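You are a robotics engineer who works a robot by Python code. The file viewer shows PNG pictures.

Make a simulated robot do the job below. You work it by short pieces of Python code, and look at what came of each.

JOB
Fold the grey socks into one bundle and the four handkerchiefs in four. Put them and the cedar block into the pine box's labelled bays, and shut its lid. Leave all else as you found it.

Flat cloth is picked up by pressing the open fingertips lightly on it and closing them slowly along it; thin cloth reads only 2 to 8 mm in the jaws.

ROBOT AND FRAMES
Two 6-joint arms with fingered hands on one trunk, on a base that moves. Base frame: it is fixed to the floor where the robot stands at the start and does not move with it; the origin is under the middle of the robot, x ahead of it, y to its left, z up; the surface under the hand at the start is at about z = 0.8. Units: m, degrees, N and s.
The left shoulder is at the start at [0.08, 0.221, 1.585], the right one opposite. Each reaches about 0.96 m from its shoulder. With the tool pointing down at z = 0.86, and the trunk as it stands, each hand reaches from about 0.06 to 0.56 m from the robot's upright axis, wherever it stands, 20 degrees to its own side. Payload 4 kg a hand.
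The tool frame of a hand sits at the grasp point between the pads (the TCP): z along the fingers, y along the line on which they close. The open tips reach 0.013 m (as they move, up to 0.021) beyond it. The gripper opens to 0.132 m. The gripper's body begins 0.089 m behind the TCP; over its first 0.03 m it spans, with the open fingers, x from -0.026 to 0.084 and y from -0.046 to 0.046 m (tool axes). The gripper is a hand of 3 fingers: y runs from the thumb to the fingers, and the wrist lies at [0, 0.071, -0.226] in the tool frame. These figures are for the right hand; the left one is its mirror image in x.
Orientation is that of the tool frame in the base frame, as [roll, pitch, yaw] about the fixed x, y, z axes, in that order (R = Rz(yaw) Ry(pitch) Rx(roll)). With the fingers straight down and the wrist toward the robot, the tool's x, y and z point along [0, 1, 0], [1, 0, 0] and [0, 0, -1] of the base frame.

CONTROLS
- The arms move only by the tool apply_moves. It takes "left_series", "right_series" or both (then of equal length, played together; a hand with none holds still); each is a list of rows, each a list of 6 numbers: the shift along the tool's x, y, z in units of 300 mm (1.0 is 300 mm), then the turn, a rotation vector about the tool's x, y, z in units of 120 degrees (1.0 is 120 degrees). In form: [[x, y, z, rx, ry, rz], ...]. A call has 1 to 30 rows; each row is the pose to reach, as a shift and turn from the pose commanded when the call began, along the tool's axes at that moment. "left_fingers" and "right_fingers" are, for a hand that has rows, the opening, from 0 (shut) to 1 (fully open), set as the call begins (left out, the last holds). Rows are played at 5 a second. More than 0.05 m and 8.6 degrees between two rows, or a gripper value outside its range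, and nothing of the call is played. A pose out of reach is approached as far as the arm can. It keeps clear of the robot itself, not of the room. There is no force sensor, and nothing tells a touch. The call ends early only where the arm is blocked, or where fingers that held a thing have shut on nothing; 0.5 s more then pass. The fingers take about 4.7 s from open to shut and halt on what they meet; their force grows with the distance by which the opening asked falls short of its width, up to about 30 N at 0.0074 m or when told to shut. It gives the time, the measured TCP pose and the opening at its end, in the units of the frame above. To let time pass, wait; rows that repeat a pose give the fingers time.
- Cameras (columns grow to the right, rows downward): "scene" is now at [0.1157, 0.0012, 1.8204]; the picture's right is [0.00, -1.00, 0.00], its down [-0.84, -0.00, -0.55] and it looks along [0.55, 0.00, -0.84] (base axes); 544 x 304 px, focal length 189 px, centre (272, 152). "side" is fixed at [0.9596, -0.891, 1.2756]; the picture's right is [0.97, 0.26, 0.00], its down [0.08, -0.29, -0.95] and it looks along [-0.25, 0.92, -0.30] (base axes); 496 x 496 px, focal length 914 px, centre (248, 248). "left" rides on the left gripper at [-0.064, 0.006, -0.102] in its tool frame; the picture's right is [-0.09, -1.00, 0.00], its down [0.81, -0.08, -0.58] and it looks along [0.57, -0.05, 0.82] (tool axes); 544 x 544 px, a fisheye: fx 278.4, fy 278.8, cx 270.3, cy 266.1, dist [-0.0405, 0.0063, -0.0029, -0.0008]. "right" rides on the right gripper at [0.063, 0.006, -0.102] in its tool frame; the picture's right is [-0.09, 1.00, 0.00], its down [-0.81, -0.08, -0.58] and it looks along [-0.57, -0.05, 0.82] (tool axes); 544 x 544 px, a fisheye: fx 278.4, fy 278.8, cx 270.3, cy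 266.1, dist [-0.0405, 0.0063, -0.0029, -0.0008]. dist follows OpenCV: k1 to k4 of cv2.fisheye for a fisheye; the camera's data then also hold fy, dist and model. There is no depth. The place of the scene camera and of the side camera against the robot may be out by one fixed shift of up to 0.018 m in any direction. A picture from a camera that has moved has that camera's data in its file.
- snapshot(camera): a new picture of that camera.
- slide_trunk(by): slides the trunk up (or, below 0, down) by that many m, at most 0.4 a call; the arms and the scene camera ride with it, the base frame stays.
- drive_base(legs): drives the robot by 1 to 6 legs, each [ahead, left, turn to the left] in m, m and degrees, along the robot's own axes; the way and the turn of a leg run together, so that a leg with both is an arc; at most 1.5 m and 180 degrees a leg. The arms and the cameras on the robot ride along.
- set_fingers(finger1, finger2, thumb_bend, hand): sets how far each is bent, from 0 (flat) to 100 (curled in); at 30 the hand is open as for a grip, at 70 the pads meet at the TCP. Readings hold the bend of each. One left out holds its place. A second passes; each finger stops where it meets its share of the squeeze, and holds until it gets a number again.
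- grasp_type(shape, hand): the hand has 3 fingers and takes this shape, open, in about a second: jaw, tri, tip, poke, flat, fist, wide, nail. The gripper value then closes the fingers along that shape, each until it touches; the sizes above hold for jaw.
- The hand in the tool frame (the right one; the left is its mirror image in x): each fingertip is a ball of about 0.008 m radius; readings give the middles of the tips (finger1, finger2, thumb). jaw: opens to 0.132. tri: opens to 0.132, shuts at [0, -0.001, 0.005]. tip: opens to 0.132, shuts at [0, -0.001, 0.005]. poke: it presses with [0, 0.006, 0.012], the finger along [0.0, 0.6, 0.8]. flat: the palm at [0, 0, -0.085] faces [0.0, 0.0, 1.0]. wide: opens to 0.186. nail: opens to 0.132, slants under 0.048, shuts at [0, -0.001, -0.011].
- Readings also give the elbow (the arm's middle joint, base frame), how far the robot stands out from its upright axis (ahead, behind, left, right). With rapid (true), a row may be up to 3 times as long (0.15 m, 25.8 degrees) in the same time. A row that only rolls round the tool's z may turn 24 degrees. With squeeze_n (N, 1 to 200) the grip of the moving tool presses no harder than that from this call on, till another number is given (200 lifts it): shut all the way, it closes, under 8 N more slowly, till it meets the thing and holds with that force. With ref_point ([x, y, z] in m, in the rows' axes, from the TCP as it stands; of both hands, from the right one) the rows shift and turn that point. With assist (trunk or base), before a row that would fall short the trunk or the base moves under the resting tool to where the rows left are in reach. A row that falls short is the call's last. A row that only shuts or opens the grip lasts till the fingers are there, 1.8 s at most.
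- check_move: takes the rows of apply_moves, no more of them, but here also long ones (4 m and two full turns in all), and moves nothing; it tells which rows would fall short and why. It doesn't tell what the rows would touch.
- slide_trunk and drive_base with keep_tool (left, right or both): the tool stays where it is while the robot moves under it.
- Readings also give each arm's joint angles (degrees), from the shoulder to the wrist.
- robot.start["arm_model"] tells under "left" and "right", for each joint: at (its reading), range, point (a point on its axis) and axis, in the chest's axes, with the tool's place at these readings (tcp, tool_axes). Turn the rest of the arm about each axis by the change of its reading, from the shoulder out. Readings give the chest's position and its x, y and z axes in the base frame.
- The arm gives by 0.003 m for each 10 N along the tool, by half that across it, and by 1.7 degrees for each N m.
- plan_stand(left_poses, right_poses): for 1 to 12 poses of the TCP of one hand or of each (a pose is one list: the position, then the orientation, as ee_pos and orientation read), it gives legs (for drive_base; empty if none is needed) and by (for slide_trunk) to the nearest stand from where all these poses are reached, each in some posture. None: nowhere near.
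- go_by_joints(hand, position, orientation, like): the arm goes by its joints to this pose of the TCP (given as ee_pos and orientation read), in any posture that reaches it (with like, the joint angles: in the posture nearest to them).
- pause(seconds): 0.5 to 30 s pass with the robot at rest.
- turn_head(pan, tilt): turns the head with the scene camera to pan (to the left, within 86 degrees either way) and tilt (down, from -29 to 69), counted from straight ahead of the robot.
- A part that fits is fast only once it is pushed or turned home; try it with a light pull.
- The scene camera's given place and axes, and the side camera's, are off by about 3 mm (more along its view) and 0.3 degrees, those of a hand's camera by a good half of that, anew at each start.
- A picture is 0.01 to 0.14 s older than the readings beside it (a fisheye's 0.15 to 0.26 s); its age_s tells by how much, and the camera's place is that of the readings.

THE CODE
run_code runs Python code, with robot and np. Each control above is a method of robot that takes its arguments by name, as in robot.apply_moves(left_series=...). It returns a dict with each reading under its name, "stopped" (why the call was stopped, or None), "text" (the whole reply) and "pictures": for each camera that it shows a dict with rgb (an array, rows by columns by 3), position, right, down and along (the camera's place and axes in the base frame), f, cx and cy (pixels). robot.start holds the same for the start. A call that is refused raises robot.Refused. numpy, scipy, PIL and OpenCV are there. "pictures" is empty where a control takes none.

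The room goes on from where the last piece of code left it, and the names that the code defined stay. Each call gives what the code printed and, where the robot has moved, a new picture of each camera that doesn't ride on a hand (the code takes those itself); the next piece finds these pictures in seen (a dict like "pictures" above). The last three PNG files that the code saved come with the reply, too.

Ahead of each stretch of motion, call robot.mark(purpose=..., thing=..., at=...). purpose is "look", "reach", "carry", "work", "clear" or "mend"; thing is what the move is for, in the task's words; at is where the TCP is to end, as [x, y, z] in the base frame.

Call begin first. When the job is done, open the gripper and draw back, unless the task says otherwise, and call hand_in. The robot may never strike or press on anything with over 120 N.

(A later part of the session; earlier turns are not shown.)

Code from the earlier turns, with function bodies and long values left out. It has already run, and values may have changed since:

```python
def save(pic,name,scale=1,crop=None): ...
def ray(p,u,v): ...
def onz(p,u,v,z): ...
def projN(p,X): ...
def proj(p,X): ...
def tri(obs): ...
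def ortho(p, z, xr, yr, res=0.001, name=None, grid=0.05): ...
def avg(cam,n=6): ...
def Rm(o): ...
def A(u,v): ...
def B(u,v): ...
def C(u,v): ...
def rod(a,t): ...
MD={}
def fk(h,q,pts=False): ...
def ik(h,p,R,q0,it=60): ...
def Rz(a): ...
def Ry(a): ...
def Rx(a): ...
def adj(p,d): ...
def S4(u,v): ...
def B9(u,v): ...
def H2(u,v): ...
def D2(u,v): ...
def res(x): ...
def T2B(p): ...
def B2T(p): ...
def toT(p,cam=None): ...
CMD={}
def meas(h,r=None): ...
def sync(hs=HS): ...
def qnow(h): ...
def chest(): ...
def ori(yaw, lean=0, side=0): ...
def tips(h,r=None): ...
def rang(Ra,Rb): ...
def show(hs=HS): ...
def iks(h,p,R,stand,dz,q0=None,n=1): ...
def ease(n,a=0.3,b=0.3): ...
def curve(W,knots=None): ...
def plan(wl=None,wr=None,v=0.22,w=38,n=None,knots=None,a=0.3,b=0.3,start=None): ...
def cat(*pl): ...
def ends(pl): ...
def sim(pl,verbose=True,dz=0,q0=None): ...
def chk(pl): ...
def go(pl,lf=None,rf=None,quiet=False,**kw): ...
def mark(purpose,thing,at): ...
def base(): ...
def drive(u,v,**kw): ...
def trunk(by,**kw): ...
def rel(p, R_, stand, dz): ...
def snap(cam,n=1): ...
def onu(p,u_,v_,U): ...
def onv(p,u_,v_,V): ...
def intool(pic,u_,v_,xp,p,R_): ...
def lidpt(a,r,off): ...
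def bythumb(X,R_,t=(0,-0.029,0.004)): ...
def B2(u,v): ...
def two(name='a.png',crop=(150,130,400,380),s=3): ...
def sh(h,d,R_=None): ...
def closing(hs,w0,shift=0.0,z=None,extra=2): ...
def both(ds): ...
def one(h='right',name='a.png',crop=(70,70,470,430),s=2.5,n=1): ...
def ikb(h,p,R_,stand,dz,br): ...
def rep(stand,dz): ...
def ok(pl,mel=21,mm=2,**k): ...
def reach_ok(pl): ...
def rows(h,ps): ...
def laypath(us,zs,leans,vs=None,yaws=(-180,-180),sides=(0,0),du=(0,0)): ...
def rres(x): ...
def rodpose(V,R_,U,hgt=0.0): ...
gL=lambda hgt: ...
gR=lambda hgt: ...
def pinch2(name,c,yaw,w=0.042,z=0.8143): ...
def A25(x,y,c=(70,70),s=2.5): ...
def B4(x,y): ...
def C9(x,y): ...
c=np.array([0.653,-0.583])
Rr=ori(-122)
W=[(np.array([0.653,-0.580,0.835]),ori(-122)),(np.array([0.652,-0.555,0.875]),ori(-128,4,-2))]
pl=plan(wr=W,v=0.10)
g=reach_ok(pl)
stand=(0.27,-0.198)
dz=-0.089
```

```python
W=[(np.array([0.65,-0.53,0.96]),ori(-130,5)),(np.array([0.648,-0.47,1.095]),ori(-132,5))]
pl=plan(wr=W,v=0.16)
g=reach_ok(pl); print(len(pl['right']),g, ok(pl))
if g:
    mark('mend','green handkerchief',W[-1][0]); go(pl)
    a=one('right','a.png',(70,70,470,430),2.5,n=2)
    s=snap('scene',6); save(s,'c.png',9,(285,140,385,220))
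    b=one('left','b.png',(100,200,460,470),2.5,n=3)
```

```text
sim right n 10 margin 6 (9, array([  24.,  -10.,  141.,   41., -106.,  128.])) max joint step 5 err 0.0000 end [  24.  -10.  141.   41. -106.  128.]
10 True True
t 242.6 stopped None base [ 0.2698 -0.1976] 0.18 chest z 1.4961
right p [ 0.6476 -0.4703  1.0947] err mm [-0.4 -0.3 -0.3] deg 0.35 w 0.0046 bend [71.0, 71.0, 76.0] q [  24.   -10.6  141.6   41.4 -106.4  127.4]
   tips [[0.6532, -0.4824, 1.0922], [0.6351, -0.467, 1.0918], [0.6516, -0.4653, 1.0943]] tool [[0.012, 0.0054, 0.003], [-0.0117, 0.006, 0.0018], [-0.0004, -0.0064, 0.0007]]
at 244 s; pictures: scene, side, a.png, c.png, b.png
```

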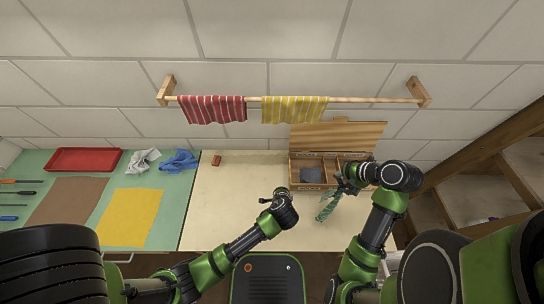

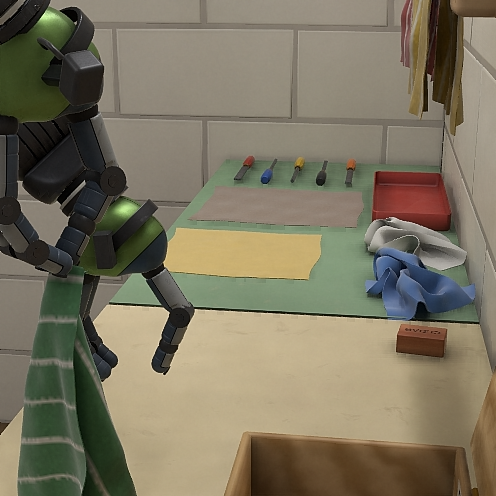

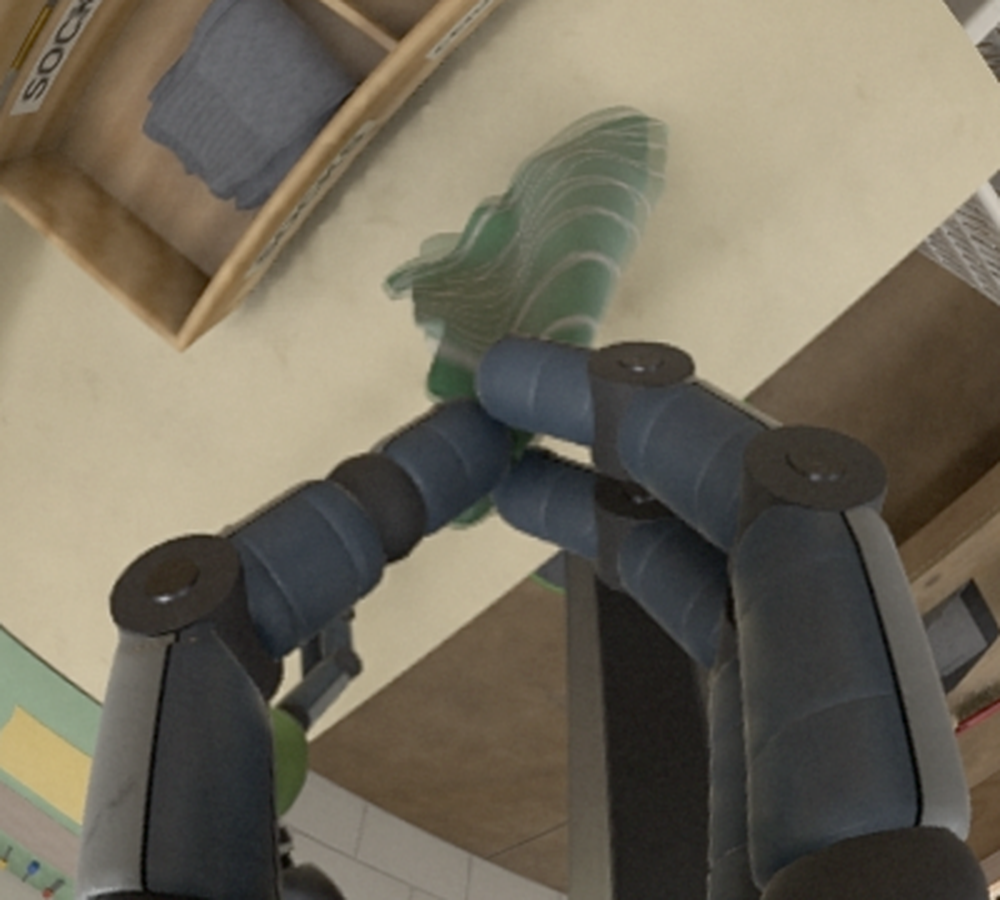

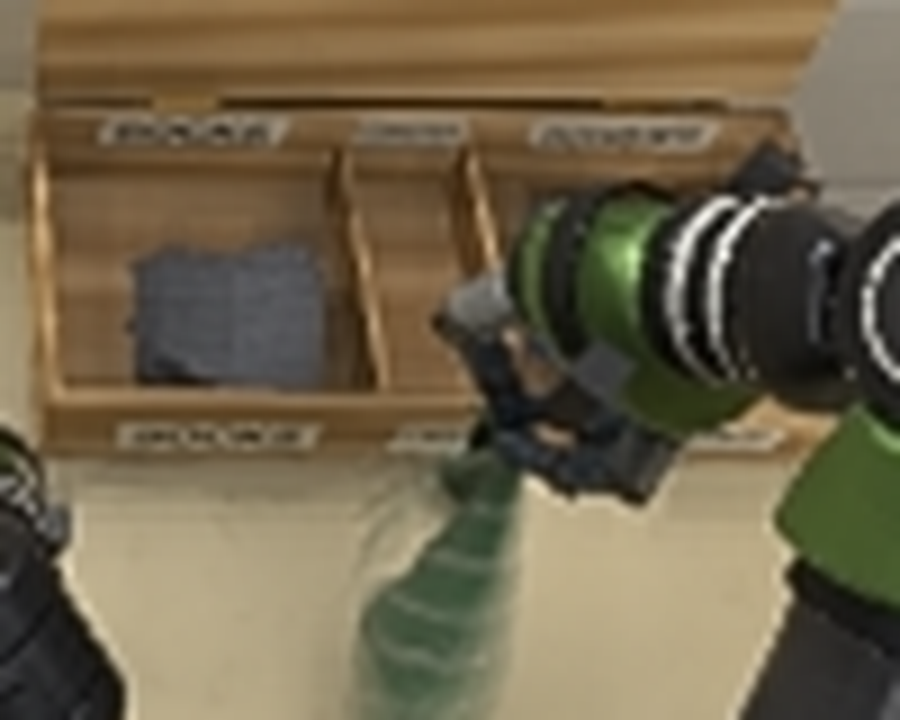

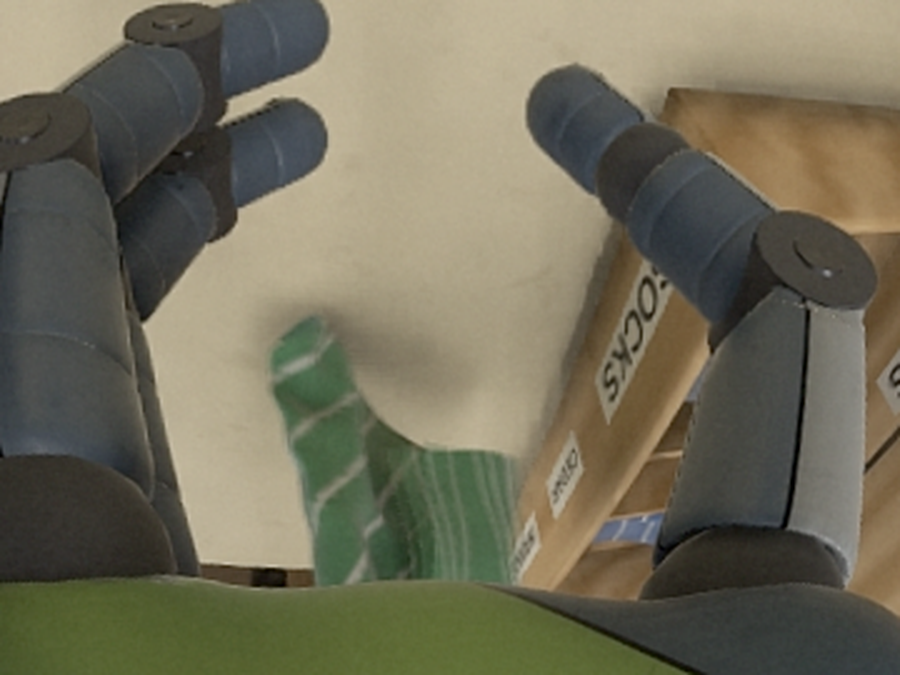

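```python
import time
time.sleep(2.5)
a=one('right','a.png',(120,70,420,340),3.3,n=1)
s=snap('scene',1); save(s,'c.png',9,(285,160,385,240))
b=one('left','b.png',(130,270,400,470),3.6,n=1)
b2=snap('left'); print(np.abs(b2['rgb'].astype(int)-b['rgb'])[320:430,200:320].mean())
```

```text
4.360126262626262
at 245 s; pictures: a.png, c.png, b.png
```

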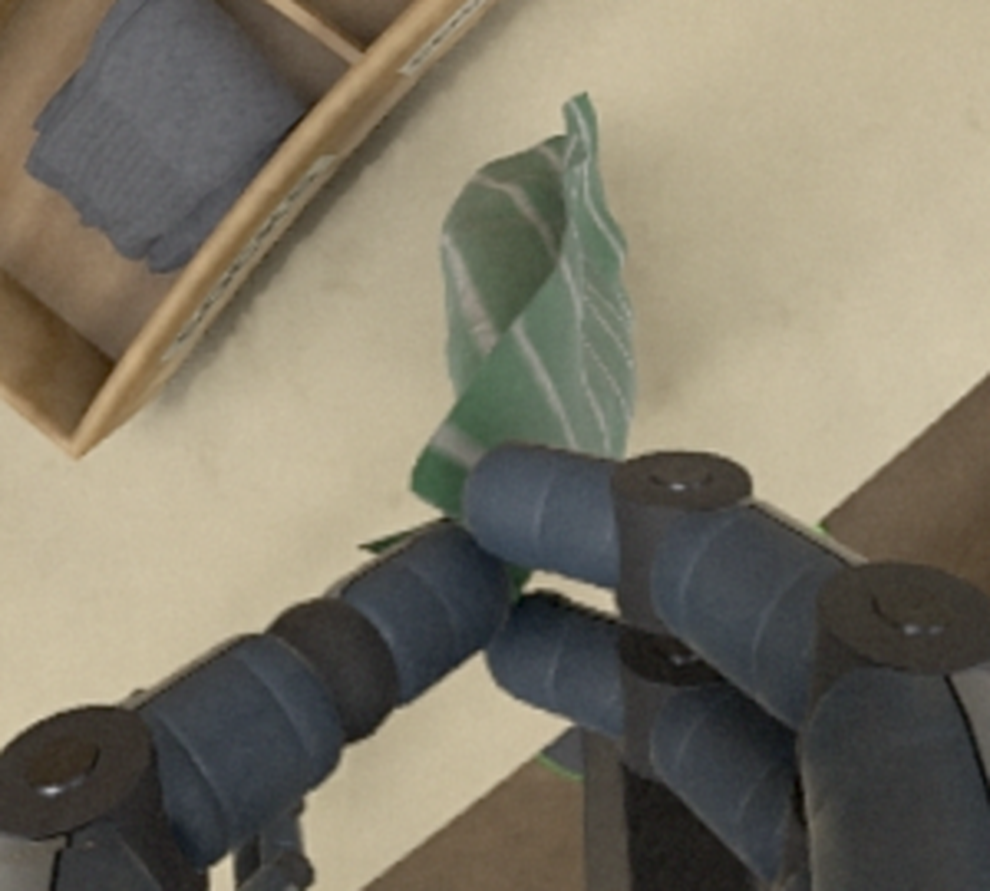

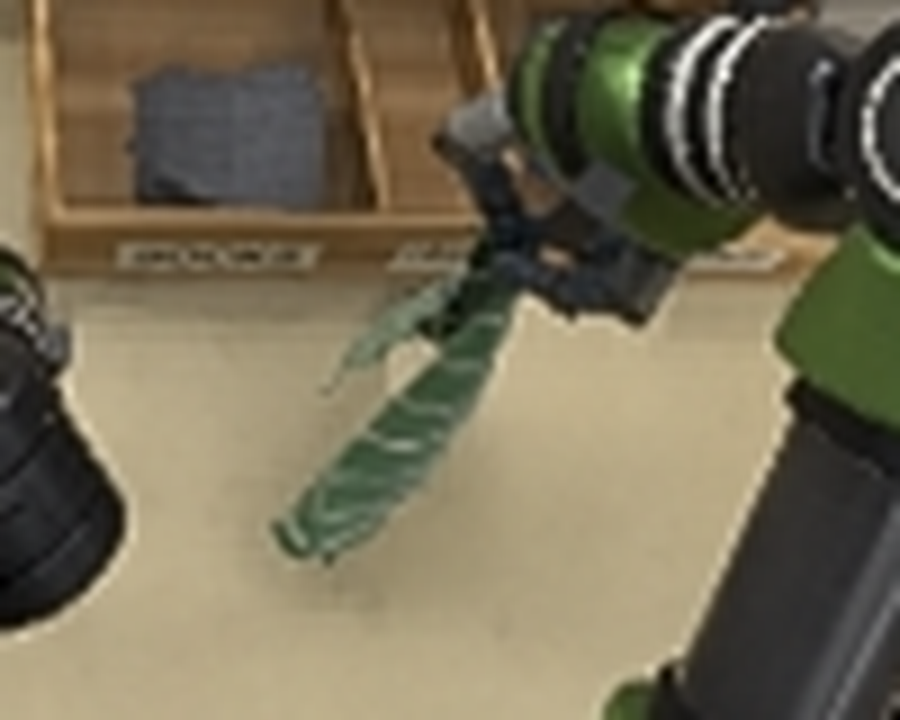

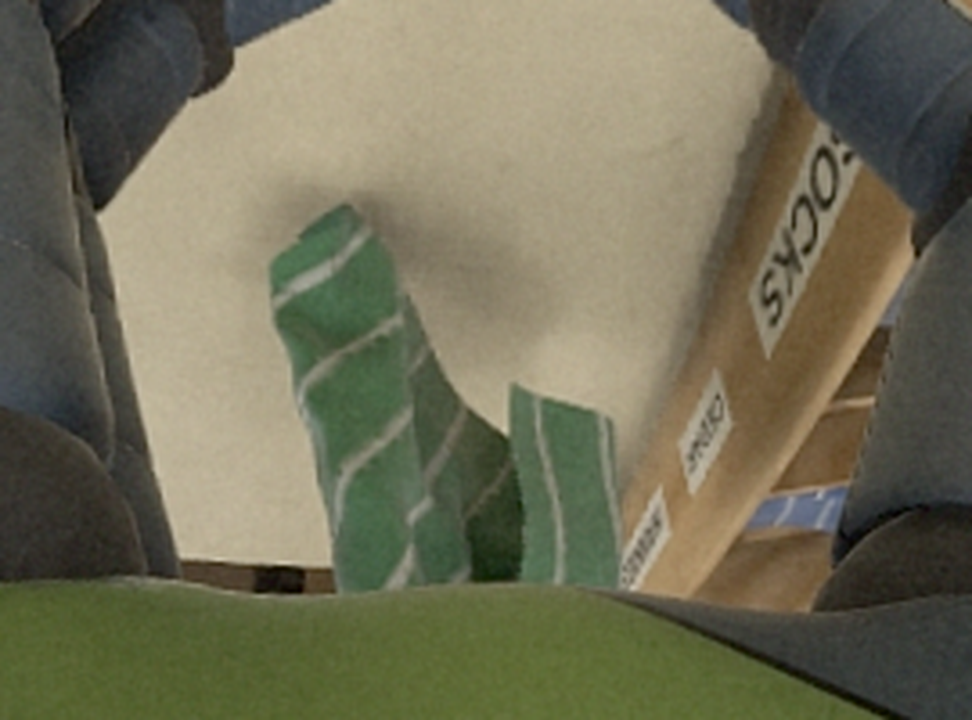

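```python
def F(c,s): return lambda x,y:A25(x,y,c,s)
fa=F((120,70),3.3); fs=F((285,160),9); fb=F((130,270),3.6)
print('A1',tri([(a,*fa(360,546)),(s,*fs(322,392)),(b,*fb(513,383))]))
print('A1 a,b',tri([(a,*fa(360,546)),(b,*fb(513,383))]))
print('low',tri([(s,*fs(277,525)),(b,*fb(347,203))]))
time.sleep(2)
a2=one('right','a.png',(120,70,420,340),3.3,n=1)
d=snap('side',1); save(d,'c.png',2)
b2=one('left','b.png',(130,270,400,470),3.6,n=1)
```

```text
A1 (array([ 0.64135104, -0.39366792,  0.91471247]), [0.019039631829524704, 0.027885344076386785, 0.019184328910702847])
A1 a,b (array([ 0.63959487, -0.36894958,  0.90855644]), [0.003383036377040349, 0.003383036377040294])
low (array([ 0.60534087, -0.41698968,  0.81227486]), [0.0001653619186195208, 0.0001653619186197053])
at 245 s; pictures: a.png, c.png, b.png
```

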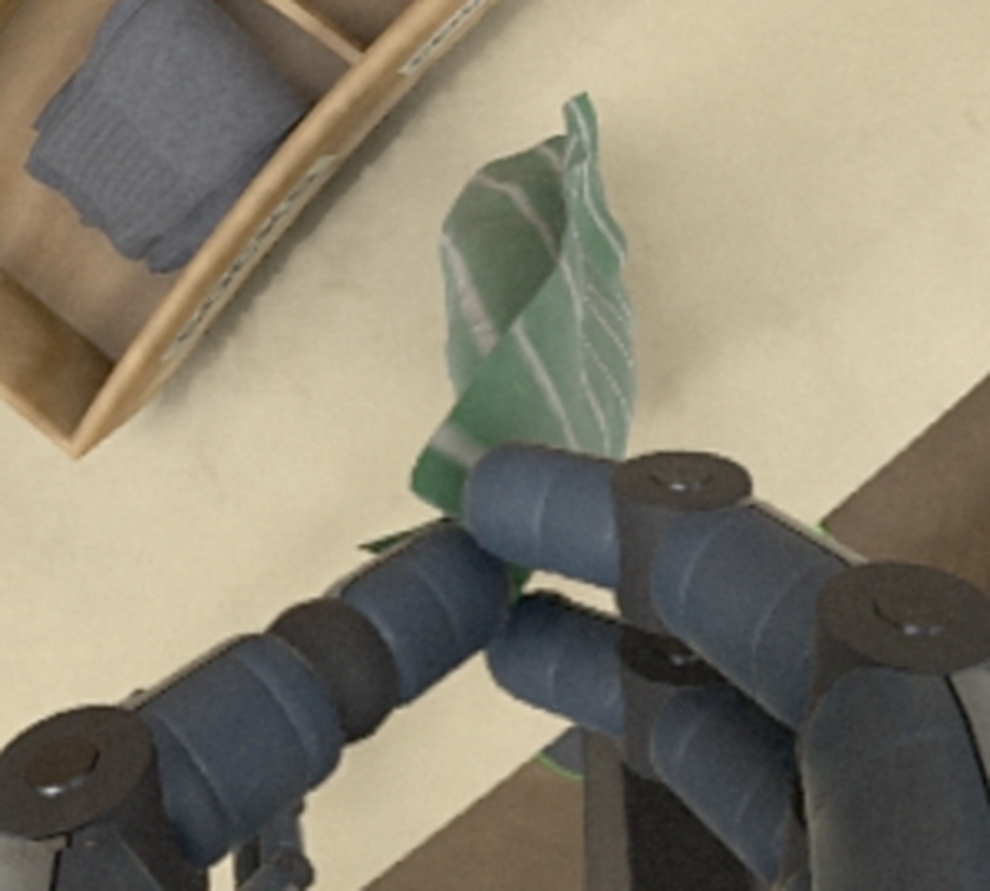

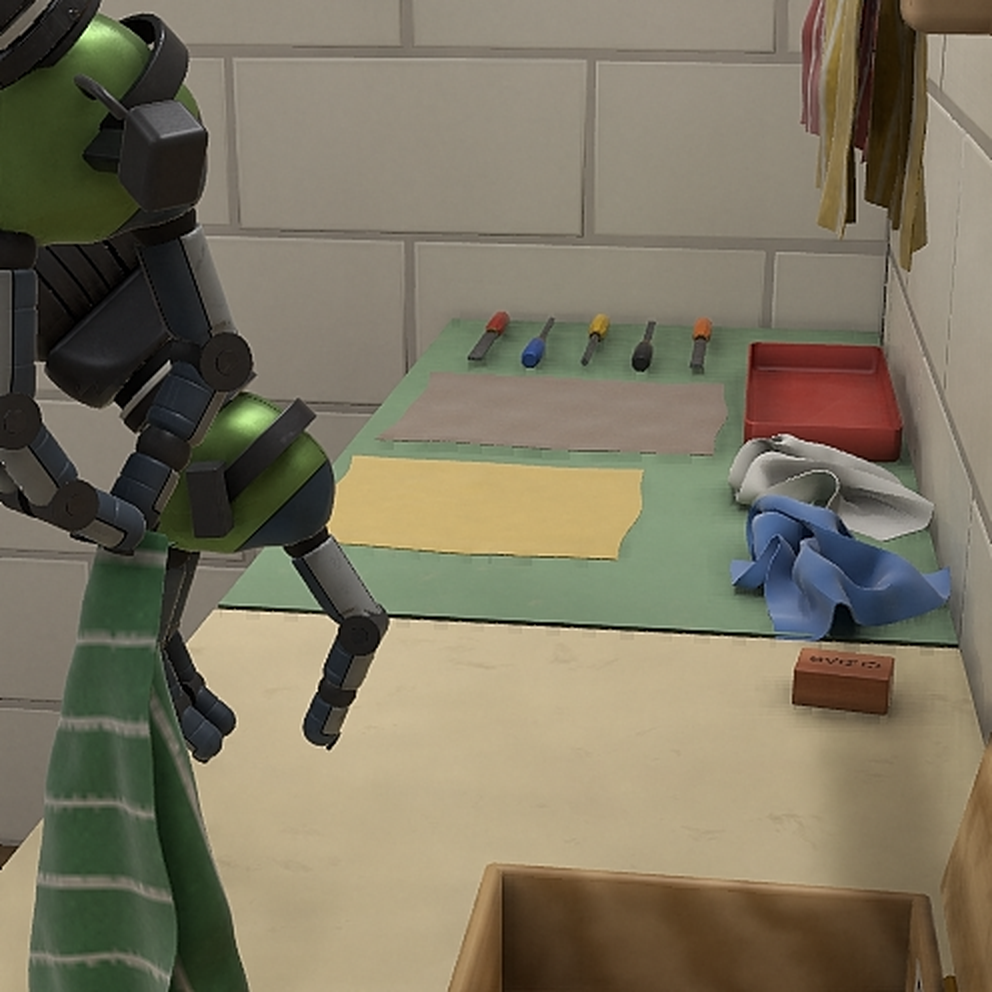

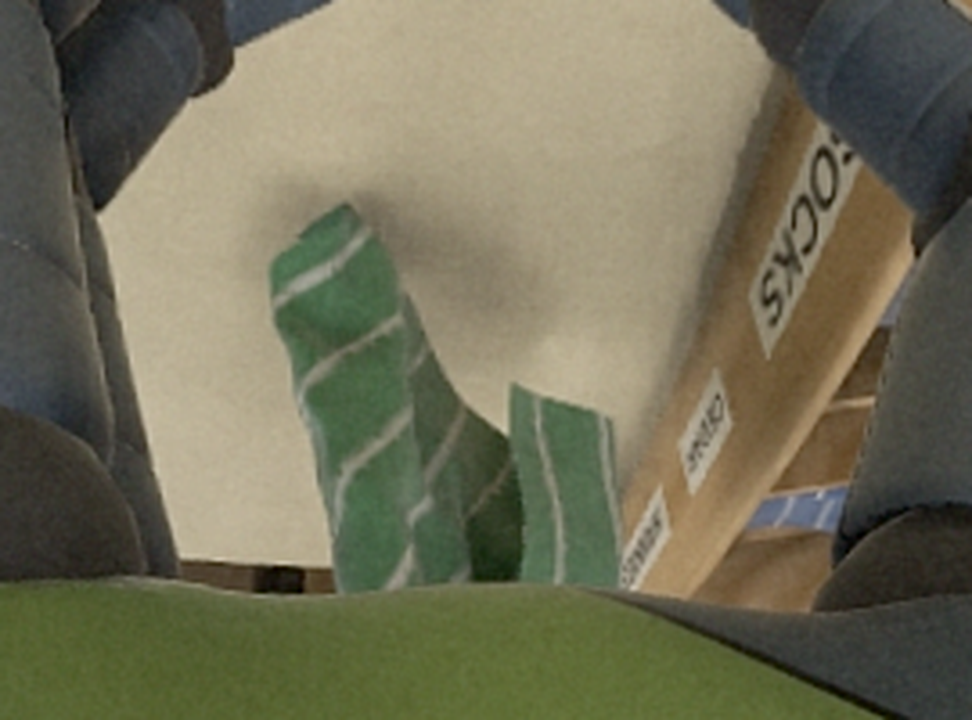

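```python
s=snap('scene',8); save(s,'c.png',14,(305,180,355,230)); fs2=F((305,180),14)
X,e=tri([(s,*fs(322,392)),(b2,*fb(513,383))]); P=meas('right')[0]
print(X,e,np.linalg.norm(X-P))
for nm,px in (('corner',(513,383)),('hem',(613,417)),('edge up',(522,580))):
    o,dd=ray(b2,*fb(*px))
    for t in np.arange(0.16,0.30,0.02):
        Y=o+dd/np.linalg.norm(dd)*t
        u_,v_=proj(s,Y)[:2]; ua,va=proj(a2,Y)[:2]
        print(nm,round(t,2),Y.round(3),'L %.3f'%np.linalg.norm(Y-P),'scene',round((u_-305+.5)*14),round((v_-180+.5)*14),'right',round((ua-120+.5)*3.3),round((va-70+.5)*3.3))
```

```text
[ 0.65540473 -0.43478841  0.86787909] [0.002209674870588485, 0.0022096748705880973] 0.22972463945684857
corner 0.16 [ 0.636 -0.322  0.937] L 0.217 scene -94 327 right 265 671
corner 0.18 [ 0.638 -0.338  0.927] L 0.214 scene -43 330 right 293 622
corner 0.2 [ 0.641 -0.355  0.916] L 0.212 scene 6 332 right 322 574
corner 0.22 [ 0.644 -0.372  0.906] L 0.213 scene 54 335 right 351 526
corner 0.24 [ 0.646 -0.389  0.896] L 0.215 scene 100 338 right 380 479
corner 0.26 [ 0.649 -0.406  0.885] L 0.219 scene 146 340 right 409 433
corner 0.28 [ 0.651 -0.423  0.875] L 0.225 scene 190 343 right 438 388
hem 0.16 [ 0.651 -0.322  0.944] L 0.211 scene -92 270 right 228 654
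hem 0.18 [ 0.655 -0.339  0.935] L 0.207 scene -42 267 right 252 602
hem 0.2 [ 0.66  -0.356  0.925] L 0.205 scene 8 263 right 276 549
hem 0.22 [ 0.664 -0.373  0.915] L 0.205 scene 55 260 right 302 497
hem 0.24 [ 0.669 -0.39   0.906] L 0.206 scene 102 257 right 328 445
hem 0.26 [ 0.673 -0.407  0.896] L 0.210 scene 148 254 right 354 395
hem 0.28 [ 0.678 -0.424  0.886] L 0.215 scene 192 251 right 380 346
edge up 0.16 [ 0.636 -0.336  0.966] L 0.186 scene -33 295 right 265 693
edge up 0.18 [ 0.638 -0.354  0.96 ] L 0.178 scene 26 294 right 296 643
edge up 0.2 [ 0.641 -0.373  0.953] L 0.172 scene 84 293 right 329 590
edge up 0.22 [ 0.644 -0.392  0.946] L 0.168 scene 141 293 right 363 536
edge up 0.24 [ 0.646 -0.41   0.939] L 0.167 scene 197 292 right 398 482
edge up 0.26 [ 0.649 -0.429  0.932] L 0.168 scene 252 291 right 434 428
edge up 0.28 [ 0.652 -0.447  0.925] L 0.171 scene 306 291 right 471 375
at 245 s; pictures: c.png
```

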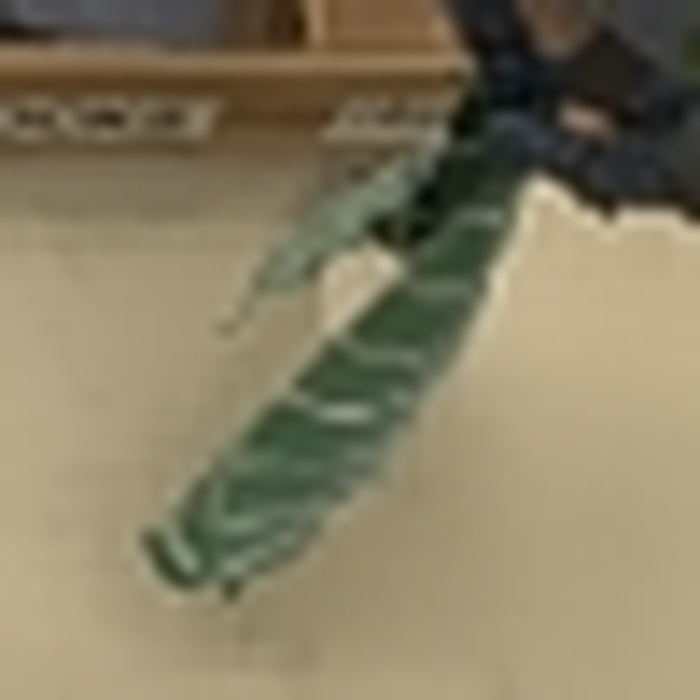

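```python
print(MD['right']['rng'].tolist(), MD['left']['rng'].tolist())
from scipy.spatial.transform import Rotation as Rot
def tiltori(yaw,t):
    # tilt about the closing axis, so that the fingers tip toward tool +x
    R_=ori(yaw); return R_@Rot.from_euler('y',t,degrees=True).as_matrix()
print(tiltori(-131,45)[:,2])
for p in [(0.655,-0.385,1.085),(0.665,-0.40,1.08)]:
    for yaw in (-145,-155,-165):
        print(p,yaw,[(l,sd,int(ikb('right',p,ori(yaw,l,sd),stand,dz,1)[0])) for l in (0,10) for sd in (-10,0,10)])
for p in [(0.60,-0.285,0.915),(0.66,-0.36,0.875)]:
    for yaw in (-110,-120,-131,-145,-160):
        print(p,yaw,[(t,int(ikb('left',p,tiltori(yaw,t),stand,dz,-1)[0])) for t in (25,35,45,60)])
```

```text
[[-107.0, 107.0], [-66.0, 124.0], [2.0, 147.0], [-164.0, 164.0], [-115.0, 115.0], [-172.0, 172.0]] [[-107.0, 107.0], [-66.0, 124.0], [2.0, 147.0], [-164.0, 164.0], [-115.0, 115.0], [-172.0, 172.0]]
[ 0.53366026 -0.46390379 -0.70710678]
(0.655, -0.385, 1.085) -145 [(0, -10, 5), (0, 0, 5), (0, 10, 7), (10, -10, 1), (10, 0, 1), (10, 10, 3)]
(0.655, -0.385, 1.085) -155 [(0, -10, 5), (0, 0, 4), (0, 10, 5), (10, -10, 1), (10, 0, 1), (10, 10, 2)]
(0.655, -0.385, 1.085) -165 [(0, -10, 0), (0, 0, 0), (0, 10, 1), (10, -10, 0), (10, 0, 0), (10, 10, 1)]
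(0.665, -0.4, 1.08) -145 [(0, -10, 7), (0, 0, 7), (0, 10, 9), (10, -10, 3), (10, 0, 3), (10, 10, 5)]
(0.665, -0.4, 1.08) -155 [(0, -10, 6), (0, 0, 6), (0, 10, 8), (10, -10, 3), (10, 0, 3), (10, 10, 4)]
(0.665, -0.4, 1.08) -165 [(0, -10, 2), (0, 0, 3), (0, 10, 4), (10, -10, 3), (10, 0, 2), (10, 10, 3)]
(0.6, -0.285, 0.915) -110 [(25, 5), (35, 8), (45, 11), (60, 13)]
(0.6, -0.285, 0.915) -120 [(25, 12), (35, 17), (45, 21), (60, 24)]
(0.6, -0.285, 0.915) -131 [(25, 21), (35, 28), (45, 33), (60, 30)]
(0.6, -0.285, 0.915) -145 [(25, 34), (35, 38), (45, 39), (60, 39)]
(0.6, -0.285, 0.915) -160 [(25, 36), (35, 36), (45, 37), (60, 39)]
(0.66, -0.36, 0.875) -110 [(25, 14), (35, 18), (45, 21), (60, 23)]
(0.66, -0.36, 0.875) -120 [(25, 21), (35, 26), (45, 30), (60, 33)]
(0.66, -0.36, 0.875) -131 [(25, 29), (35, 35), (45, 40), (60, 37)]
(0.66, -0.36, 0.875) -145 [(25, 41), (35, 46), (45, 45), (60, 44)]
(0.66, -0.36, 0.875) -160 [(25, 50), (35, 51), (45, 53), (60, 55)]
at 245 s; pictures: none, as the robot has not moved
```

```python
pl=plan(wl=[(np.array([0.59,-0.28,0.92]),tiltori(-135,45))],wr=[(np.array([0.66,-0.395,1.075]),ori(-157,0,5))],n=13,a=0.45,b=0.5)
g=reach_ok(pl); print(len(pl['right']),g, ok(pl))
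if g:
    mark('mend','green handkerchief',pl['left'][-1][0]); go(pl,lf=0.05)
    time.sleep(2.5)
    a=one('right','a.png',(120,70,420,340),3.3,n=1)
    s=snap('scene',4); save(s,'c.png',12,(285,170,355,240))
    b=one('left','b.png',(100,100,460,460),2.7,n=1)
```

```text
sim left n 13 margin 35 (12, array([-72., -19., 107., -57., -77., -38.])) max joint step 10 err 0.0000 end [-72. -19. 107. -57. -77. -38.]
sim right n 13 margin 6 (3, array([  19.,  -11.,  141.,   37., -102.,  135.])) max joint step 4 err 0.0001 end [  5. -13. 140.  22. -90. 161.]
13 True True
t 249.3 stopped None base [ 0.2698 -0.1976] 0.18 chest z 1.4961
left p [ 0.5899 -0.2791  0.9199] err mm [-0.1  0.9 -0.1] deg 0.31 w 0.0498 bend [55.0, 55.0, 55.0] q [-72.2 -19.4 107.5 -56.8 -78.3 -38.4]
   tips [[0.563, -0.2987, 0.9086], [0.5742, -0.3107, 0.9245], [0.616, -0.2562, 0.9175]] tool [[-0.0116, 0.0329, 0.0044], [0.0113, 0.0334, 0.0046], [-0.0001, -0.0346, 0.0033]]
right p [ 0.6592 -0.3961  1.0739] err mm [-0.8 -1.1 -1.1] deg 0.33 w 0.0046 bend [71.0, 71.0, 76.0] q [  5.5 -13.7 140.4  21.8 -89.8 160.2]
   tips [[0.6589, -0.409, 1.0698], [0.649, -0.3876, 1.0728], [0.6649, -0.3932, 1.0734]] tool [[0.012, 0.0054, 0.003], [-0.0117, 0.006, 0.0018], [-0.0004, -0.0064, 0.0007]]
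at 249 s; pictures: scene, side, a.png, c.png, b.png
```

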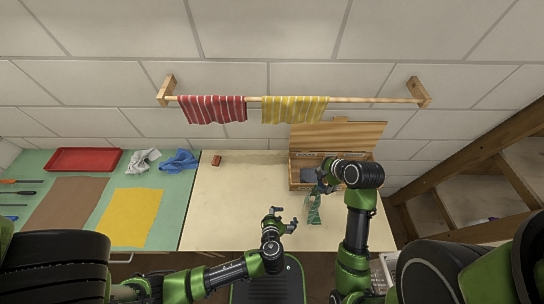

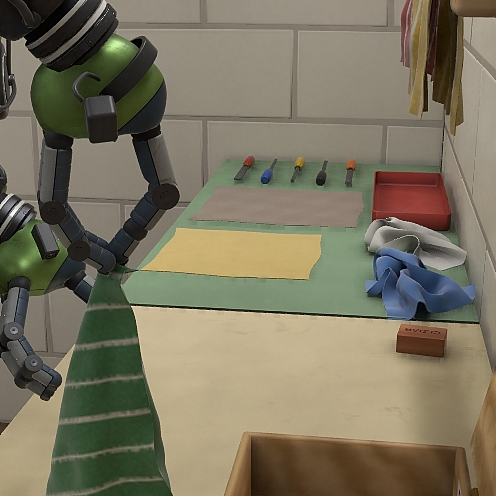

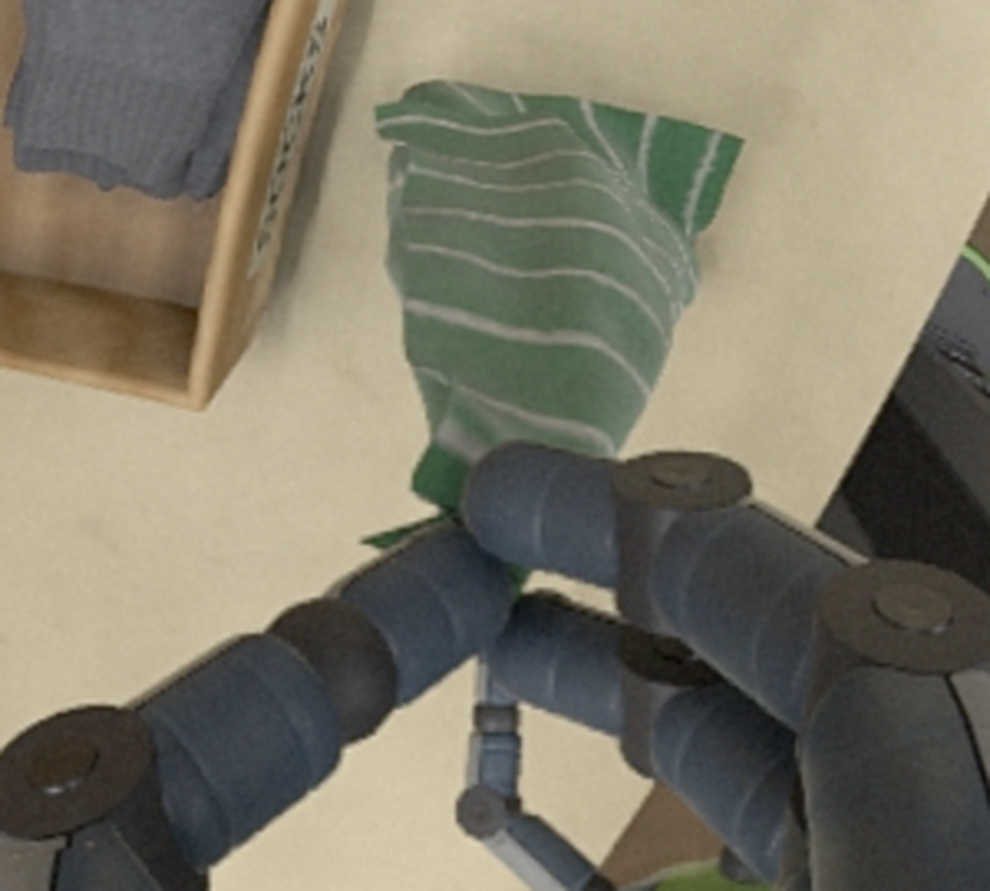

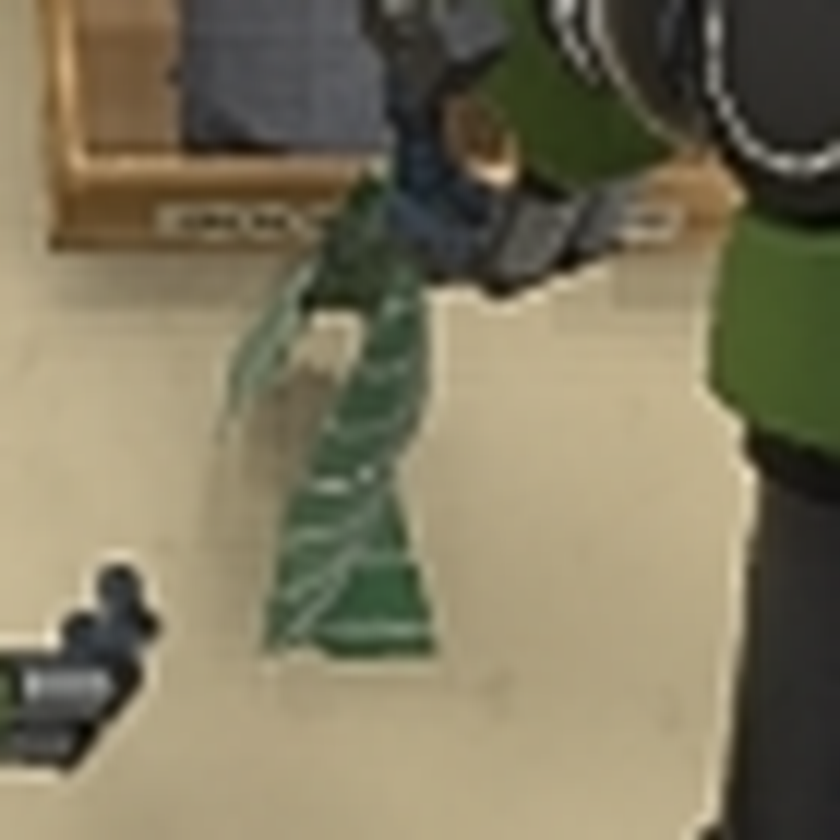

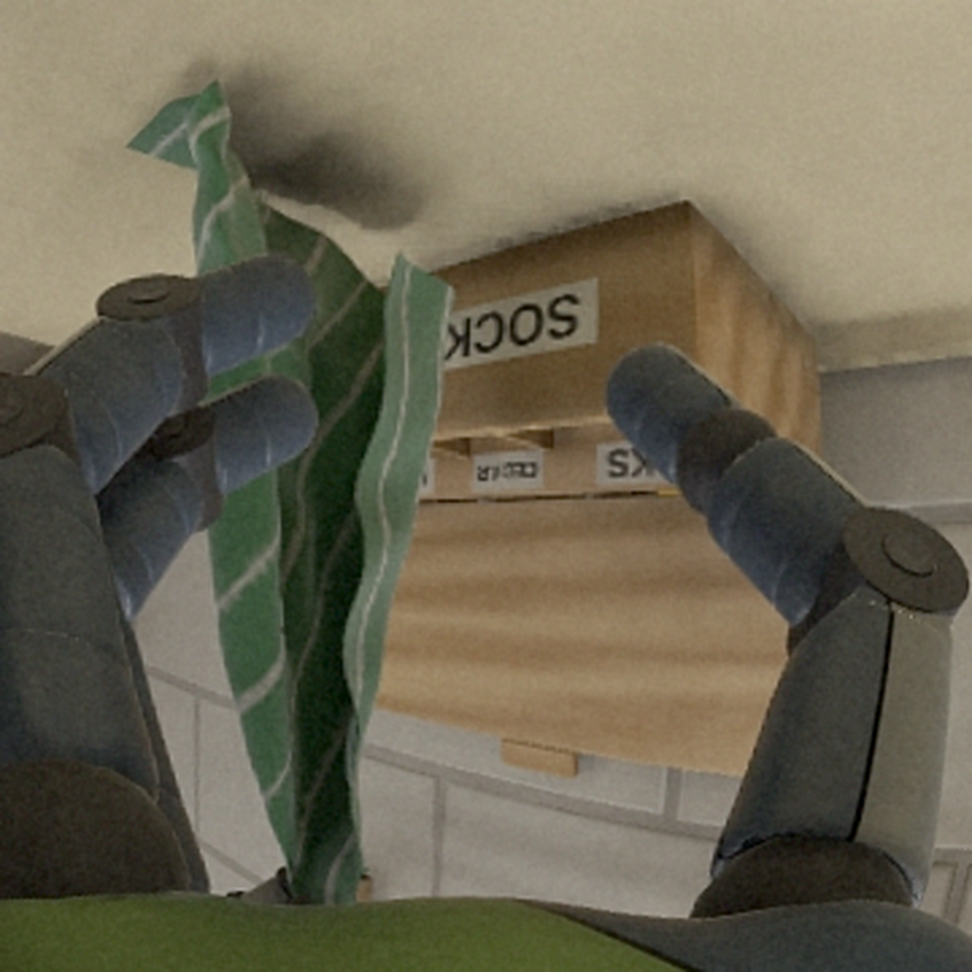

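```python
fs=F((285,170),12); fb=F((100,100),2.7)
X,e=tri([(s,*fs(222,436)),(b,*fb(400,253))]); P=meas('right')[0]
print(X,e,np.linalg.norm(X-P))
def along(px,ts):
    o,dd=ray(b,*fb(*px)); dd=dd/np.linalg.norm(dd)
    for t in ts:
        Y=o+dd*t; u_,v_=proj(s,Y)[:2]
        print(px,round(t,3),Y.round(3),'L %.3f'%np.linalg.norm(Y-P),'scene',round((u_-285+.5)*12),round((v_-170+.5)*12))
along((400,253),np.arange(0.17,0.24,0.01))
along((453,290),np.arange(0.19,0.26,0.015))
along((383,375),np.arange(0.17,0.24,0.015))
along((357,490),np.arange(0.17,0.24,0.015))
along((265,240),np.arange(0.17,0.24,0.015))
along((300,340),np.arange(0.17,0.24,0.015))
print(tri([(s,*fs(268,655)),(b,*fb(217,80))]))
```

```text
[ 0.64835546 -0.35928446  0.84808124] [0.0025438852878437463, 0.002543885287843764] 0.22905412396217484
(400, 253) 0.17 [ 0.605 -0.315  0.876] L 0.220 scene 129 534
(400, 253) 0.18 [ 0.611 -0.322  0.872] L 0.220 scene 144 521
(400, 253) 0.19 [ 0.618 -0.329  0.868] L 0.221 scene 160 508
(400, 253) 0.2 [ 0.624 -0.336  0.864] L 0.222 scene 176 494
(400, 253) 0.21 [ 0.63  -0.342  0.859] L 0.223 scene 191 482
(400, 253) 0.22 [ 0.636 -0.349  0.855] L 0.225 scene 206 469
(400, 253) 0.23 [ 0.642 -0.356  0.851] L 0.227 scene 220 457
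(453, 290) 0.19 [ 0.63  -0.321  0.875] L 0.214 scene 140 468
(453, 290) 0.205 [ 0.64  -0.331  0.87 ] L 0.215 scene 162 446
(453, 290) 0.22 [ 0.65  -0.34   0.864] L 0.217 scene 183 424
(453, 290) 0.235 [ 0.66  -0.35   0.858] L 0.221 scene 204 403
(453, 290) 0.25 [ 0.67  -0.359  0.852] L 0.225 scene 224 383
(383, 375) 0.17 [ 0.611 -0.323  0.902] L 0.193 scene 158 499
(383, 375) 0.185 [ 0.621 -0.334  0.898] L 0.190 scene 184 475
(383, 375) 0.2 [ 0.63  -0.345  0.894] L 0.189 scene 211 452
(383, 375) 0.215 [ 0.64  -0.356  0.89 ] L 0.189 scene 236 430
(383, 375) 0.23 [ 0.649 -0.366  0.886] L 0.190 scene 261 408
(357, 490) 0.17 [ 0.612 -0.329  0.928] L 0.167 scene 185 476
(357, 490) 0.185 [ 0.621 -0.341  0.926] L 0.162 scene 214 450
(357, 490) 0.2 [ 0.631 -0.352  0.925] L 0.158 scene 243 425
(357, 490) 0.215 [ 0.641 -0.363  0.923] L 0.156 scene 272 400
(357, 490) 0.23 [ 0.65  -0.375  0.921] L 0.154 scene 300 375
(265, 240) 0.17 [ 0.581 -0.334  0.877] L 0.221 scene 184 603
(265, 240) 0.185 [ 0.588 -0.345  0.87 ] L 0.221 scene 212 588
(265, 240) 0.2 [ 0.595 -0.357  0.864] L 0.223 scene 240 573
(265, 240) 0.215 [ 0.602 -0.369  0.858] L 0.225 scene 267 558
(265, 240) 0.23 [ 0.609 -0.381  0.852] L 0.228 scene 294 544
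(300, 340) 0.17 [ 0.595 -0.334  0.897] L 0.199 scene 189 550
(300, 340) 0.185 [ 0.603 -0.346  0.892] L 0.197 scene 219 530
(300, 340) 0.2 [ 0.611 -0.358  0.888] L 0.196 scene 247 511
(300, 340) 0.215 [ 0.619 -0.369  0.883] L 0.197 scene 275 493
(300, 340) 0.23 [ 0.627 -0.381  0.879] L 0.199 scene 303 474
(array([ 0.57751547, -0.37496271,  0.80971999]), [0.0002869012662075188, 0.00028690126620735233])
at 249 s; pictures: none, as the robot has not moved
```

```python
Rl=tiltori(-122,45)
W=[(np.array([0.627,-0.333,0.882]),Rl),(np.array([0.665,-0.359,0.869]),Rl)]
pl=plan(wl=W,v=0.08,b=0.5)
g=reach_ok(pl); print(len(pl['left']),g, ok(pl))
if g:
    mark('mend','green handkerchief',pl['left'][-1][0]); go(pl,lf=0.03)
    s=snap('scene',2); save(s,'c.png',12,(285,170,355,240))
    b=one('left','b.png',(100,100,460,460),2.7,n=1)
```

```text
sim left n 11 margin 28 (4, array([-73.,  -6.,  90., -57., -87., -28.])) max joint step 4 err 0.0001 end [-68.   2.  78. -58. -81. -27.]
11 True True
t 252.0 stopped None base [ 0.2698 -0.1976] 0.18 chest z 1.4961
left p [ 0.6651 -0.3589  0.8687] err mm [ 0.1  0.1 -0.3] deg 0.13 w 0.03 bend [62.0, 61.0, 61.0] q [-68.4   2.2  78.3 -57.9 -81.7 -26.6]
   tips [[0.6491, -0.3755, 0.8569], [0.663, -0.3852, 0.8734], [0.68, -0.3403, 0.8663]] tool [[-0.0117, 0.0225, 0.005], [0.0119, 0.0234, 0.0053], [0.0003, -0.0237, 0.0037]]
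at 252 s; pictures: scene, side, c.png, b.png
```

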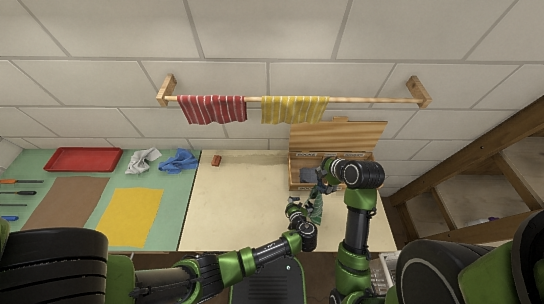

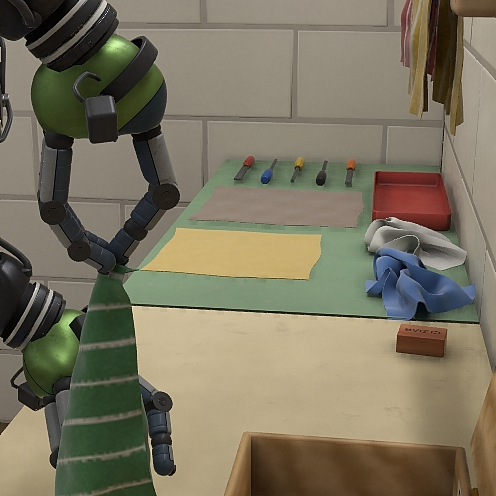

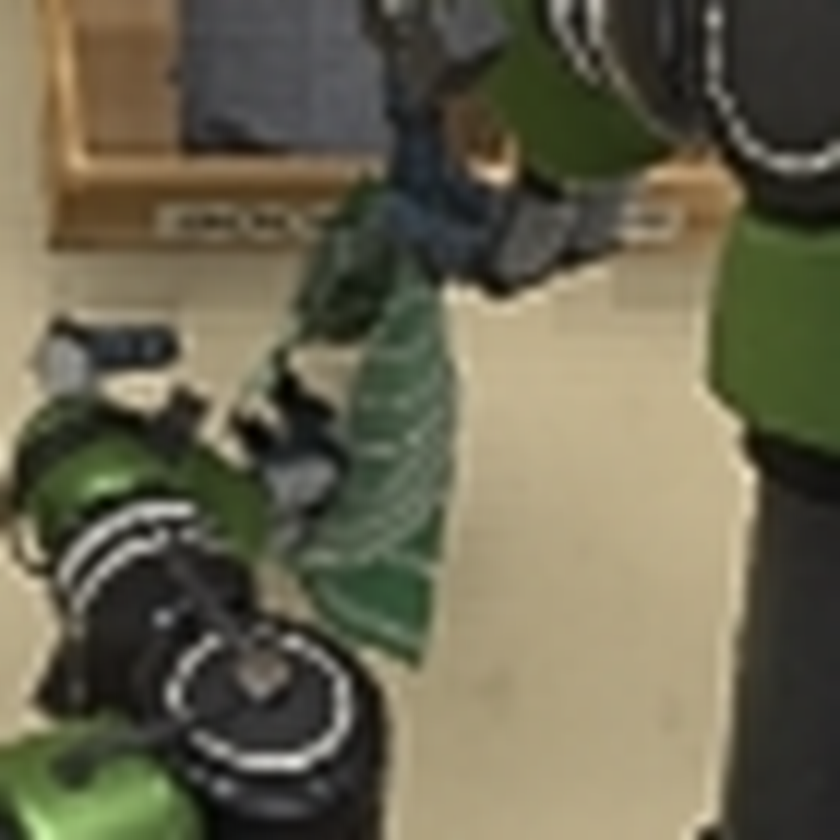

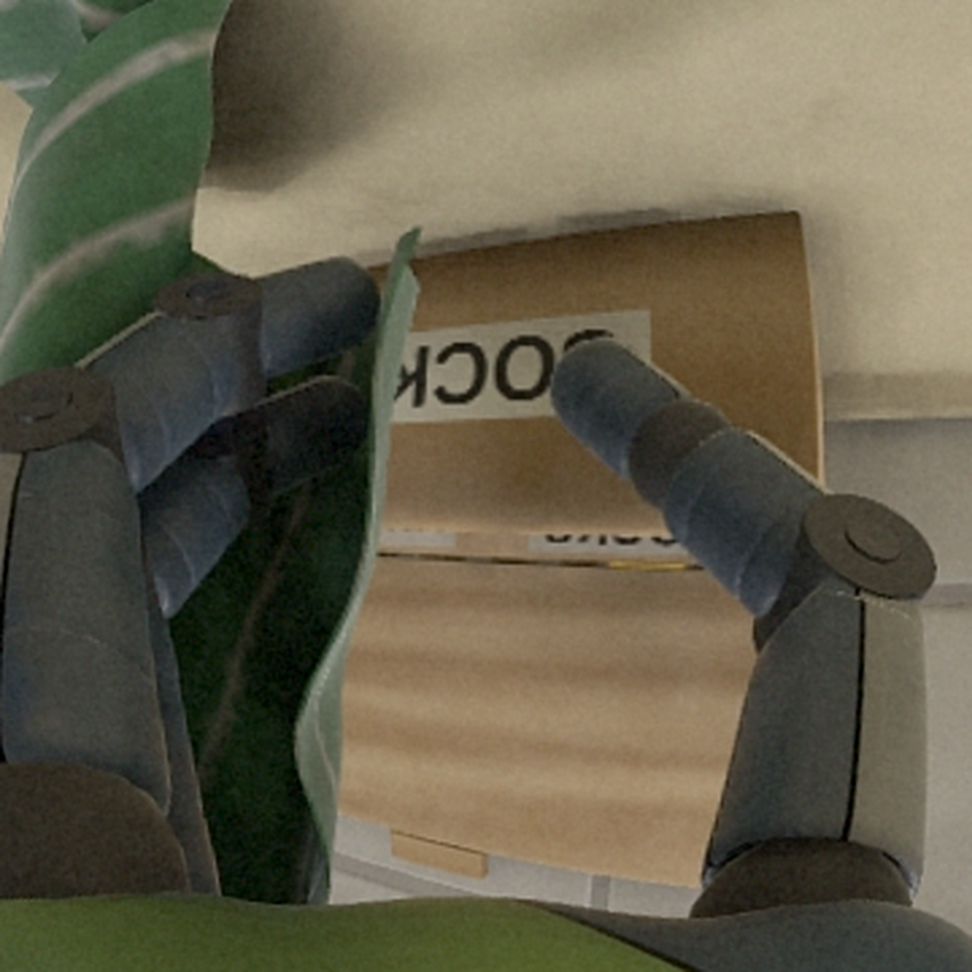

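```python
s=snap('scene',8); save(s,'c.png',24,(293,188,328,218))
pL,RL=meas('left')
def along(px,ts):
    o,dd=ray(b,*fb(*px)); dd=dd/np.linalg.norm(dd)
    for t in ts:
        Y=o+dd*t; u_,v_=proj(s,Y)[:2]
        print(px,round(t,3),Y.round(3),'tool',(RL.T@(Y-pL)).round(3),'L %.3f'%np.linalg.norm(Y-P),'scene',round((u_-293+.5)*24),round((v_-188+.5)*24))
along((416,229),np.arange(0.10,0.165,0.01))
along((385,400),np.arange(0.09,0.15,0.01))
for t in tips('left'):
    u_,v_=proj(s,t)[:2]; print('tip',round((u_-293+.5)*24),round((v_-188+.5)*24))
```

```text
(416, 229) 0.1 [ 0.636 -0.352  0.851] tool [-0.032  0.01  -0.007] L 0.228 scene 230 511
(416, 229) 0.11 [ 0.644 -0.357  0.847] tool [-0.029  0.01   0.002] L 0.231 scene 249 479
(416, 229) 0.12 [ 0.651 -0.362  0.842] tool [-0.026  0.01   0.011] L 0.234 scene 268 448
(416, 229) 0.13 [ 0.658 -0.367  0.838] tool [-0.023  0.01   0.021] L 0.238 scene 287 418
(416, 229) 0.14 [ 0.666 -0.372  0.833] tool [-0.02   0.011  0.03 ] L 0.242 scene 305 388
(416, 229) 0.15 [ 0.673 -0.377  0.829] tool [-0.016  0.011  0.04 ] L 0.246 scene 323 358
(416, 229) 0.16 [ 0.681 -0.382  0.824] tool [-0.013  0.011  0.049] L 0.251 scene 341 329
(385, 400) 0.09 [ 0.634 -0.353  0.875] tool [-0.017  0.011 -0.026] L 0.205 scene 252 486
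(385, 400) 0.1 [ 0.642 -0.358  0.873] tool [-0.011  0.012 -0.017] L 0.205 scene 276 448
(385, 400) 0.11 [ 0.65  -0.364  0.871] tool [-0.006  0.012 -0.009] L 0.206 scene 300 410
(385, 400) 0.12 [ 0.658 -0.369  0.868] tool [-0.001  0.013 -0.   ] L 0.207 scene 323 373
(385, 400) 0.13 [ 0.666 -0.375  0.866] tool [0.004 0.013 0.008] L 0.209 scene 346 336
(385, 400) 0.14 [ 0.674 -0.38   0.864] tool [0.01  0.014 0.017] L 0.211 scene 369 299
tip 350 435
tip 408 336
tip 161 261
at 253 s; pictures: c.png
```

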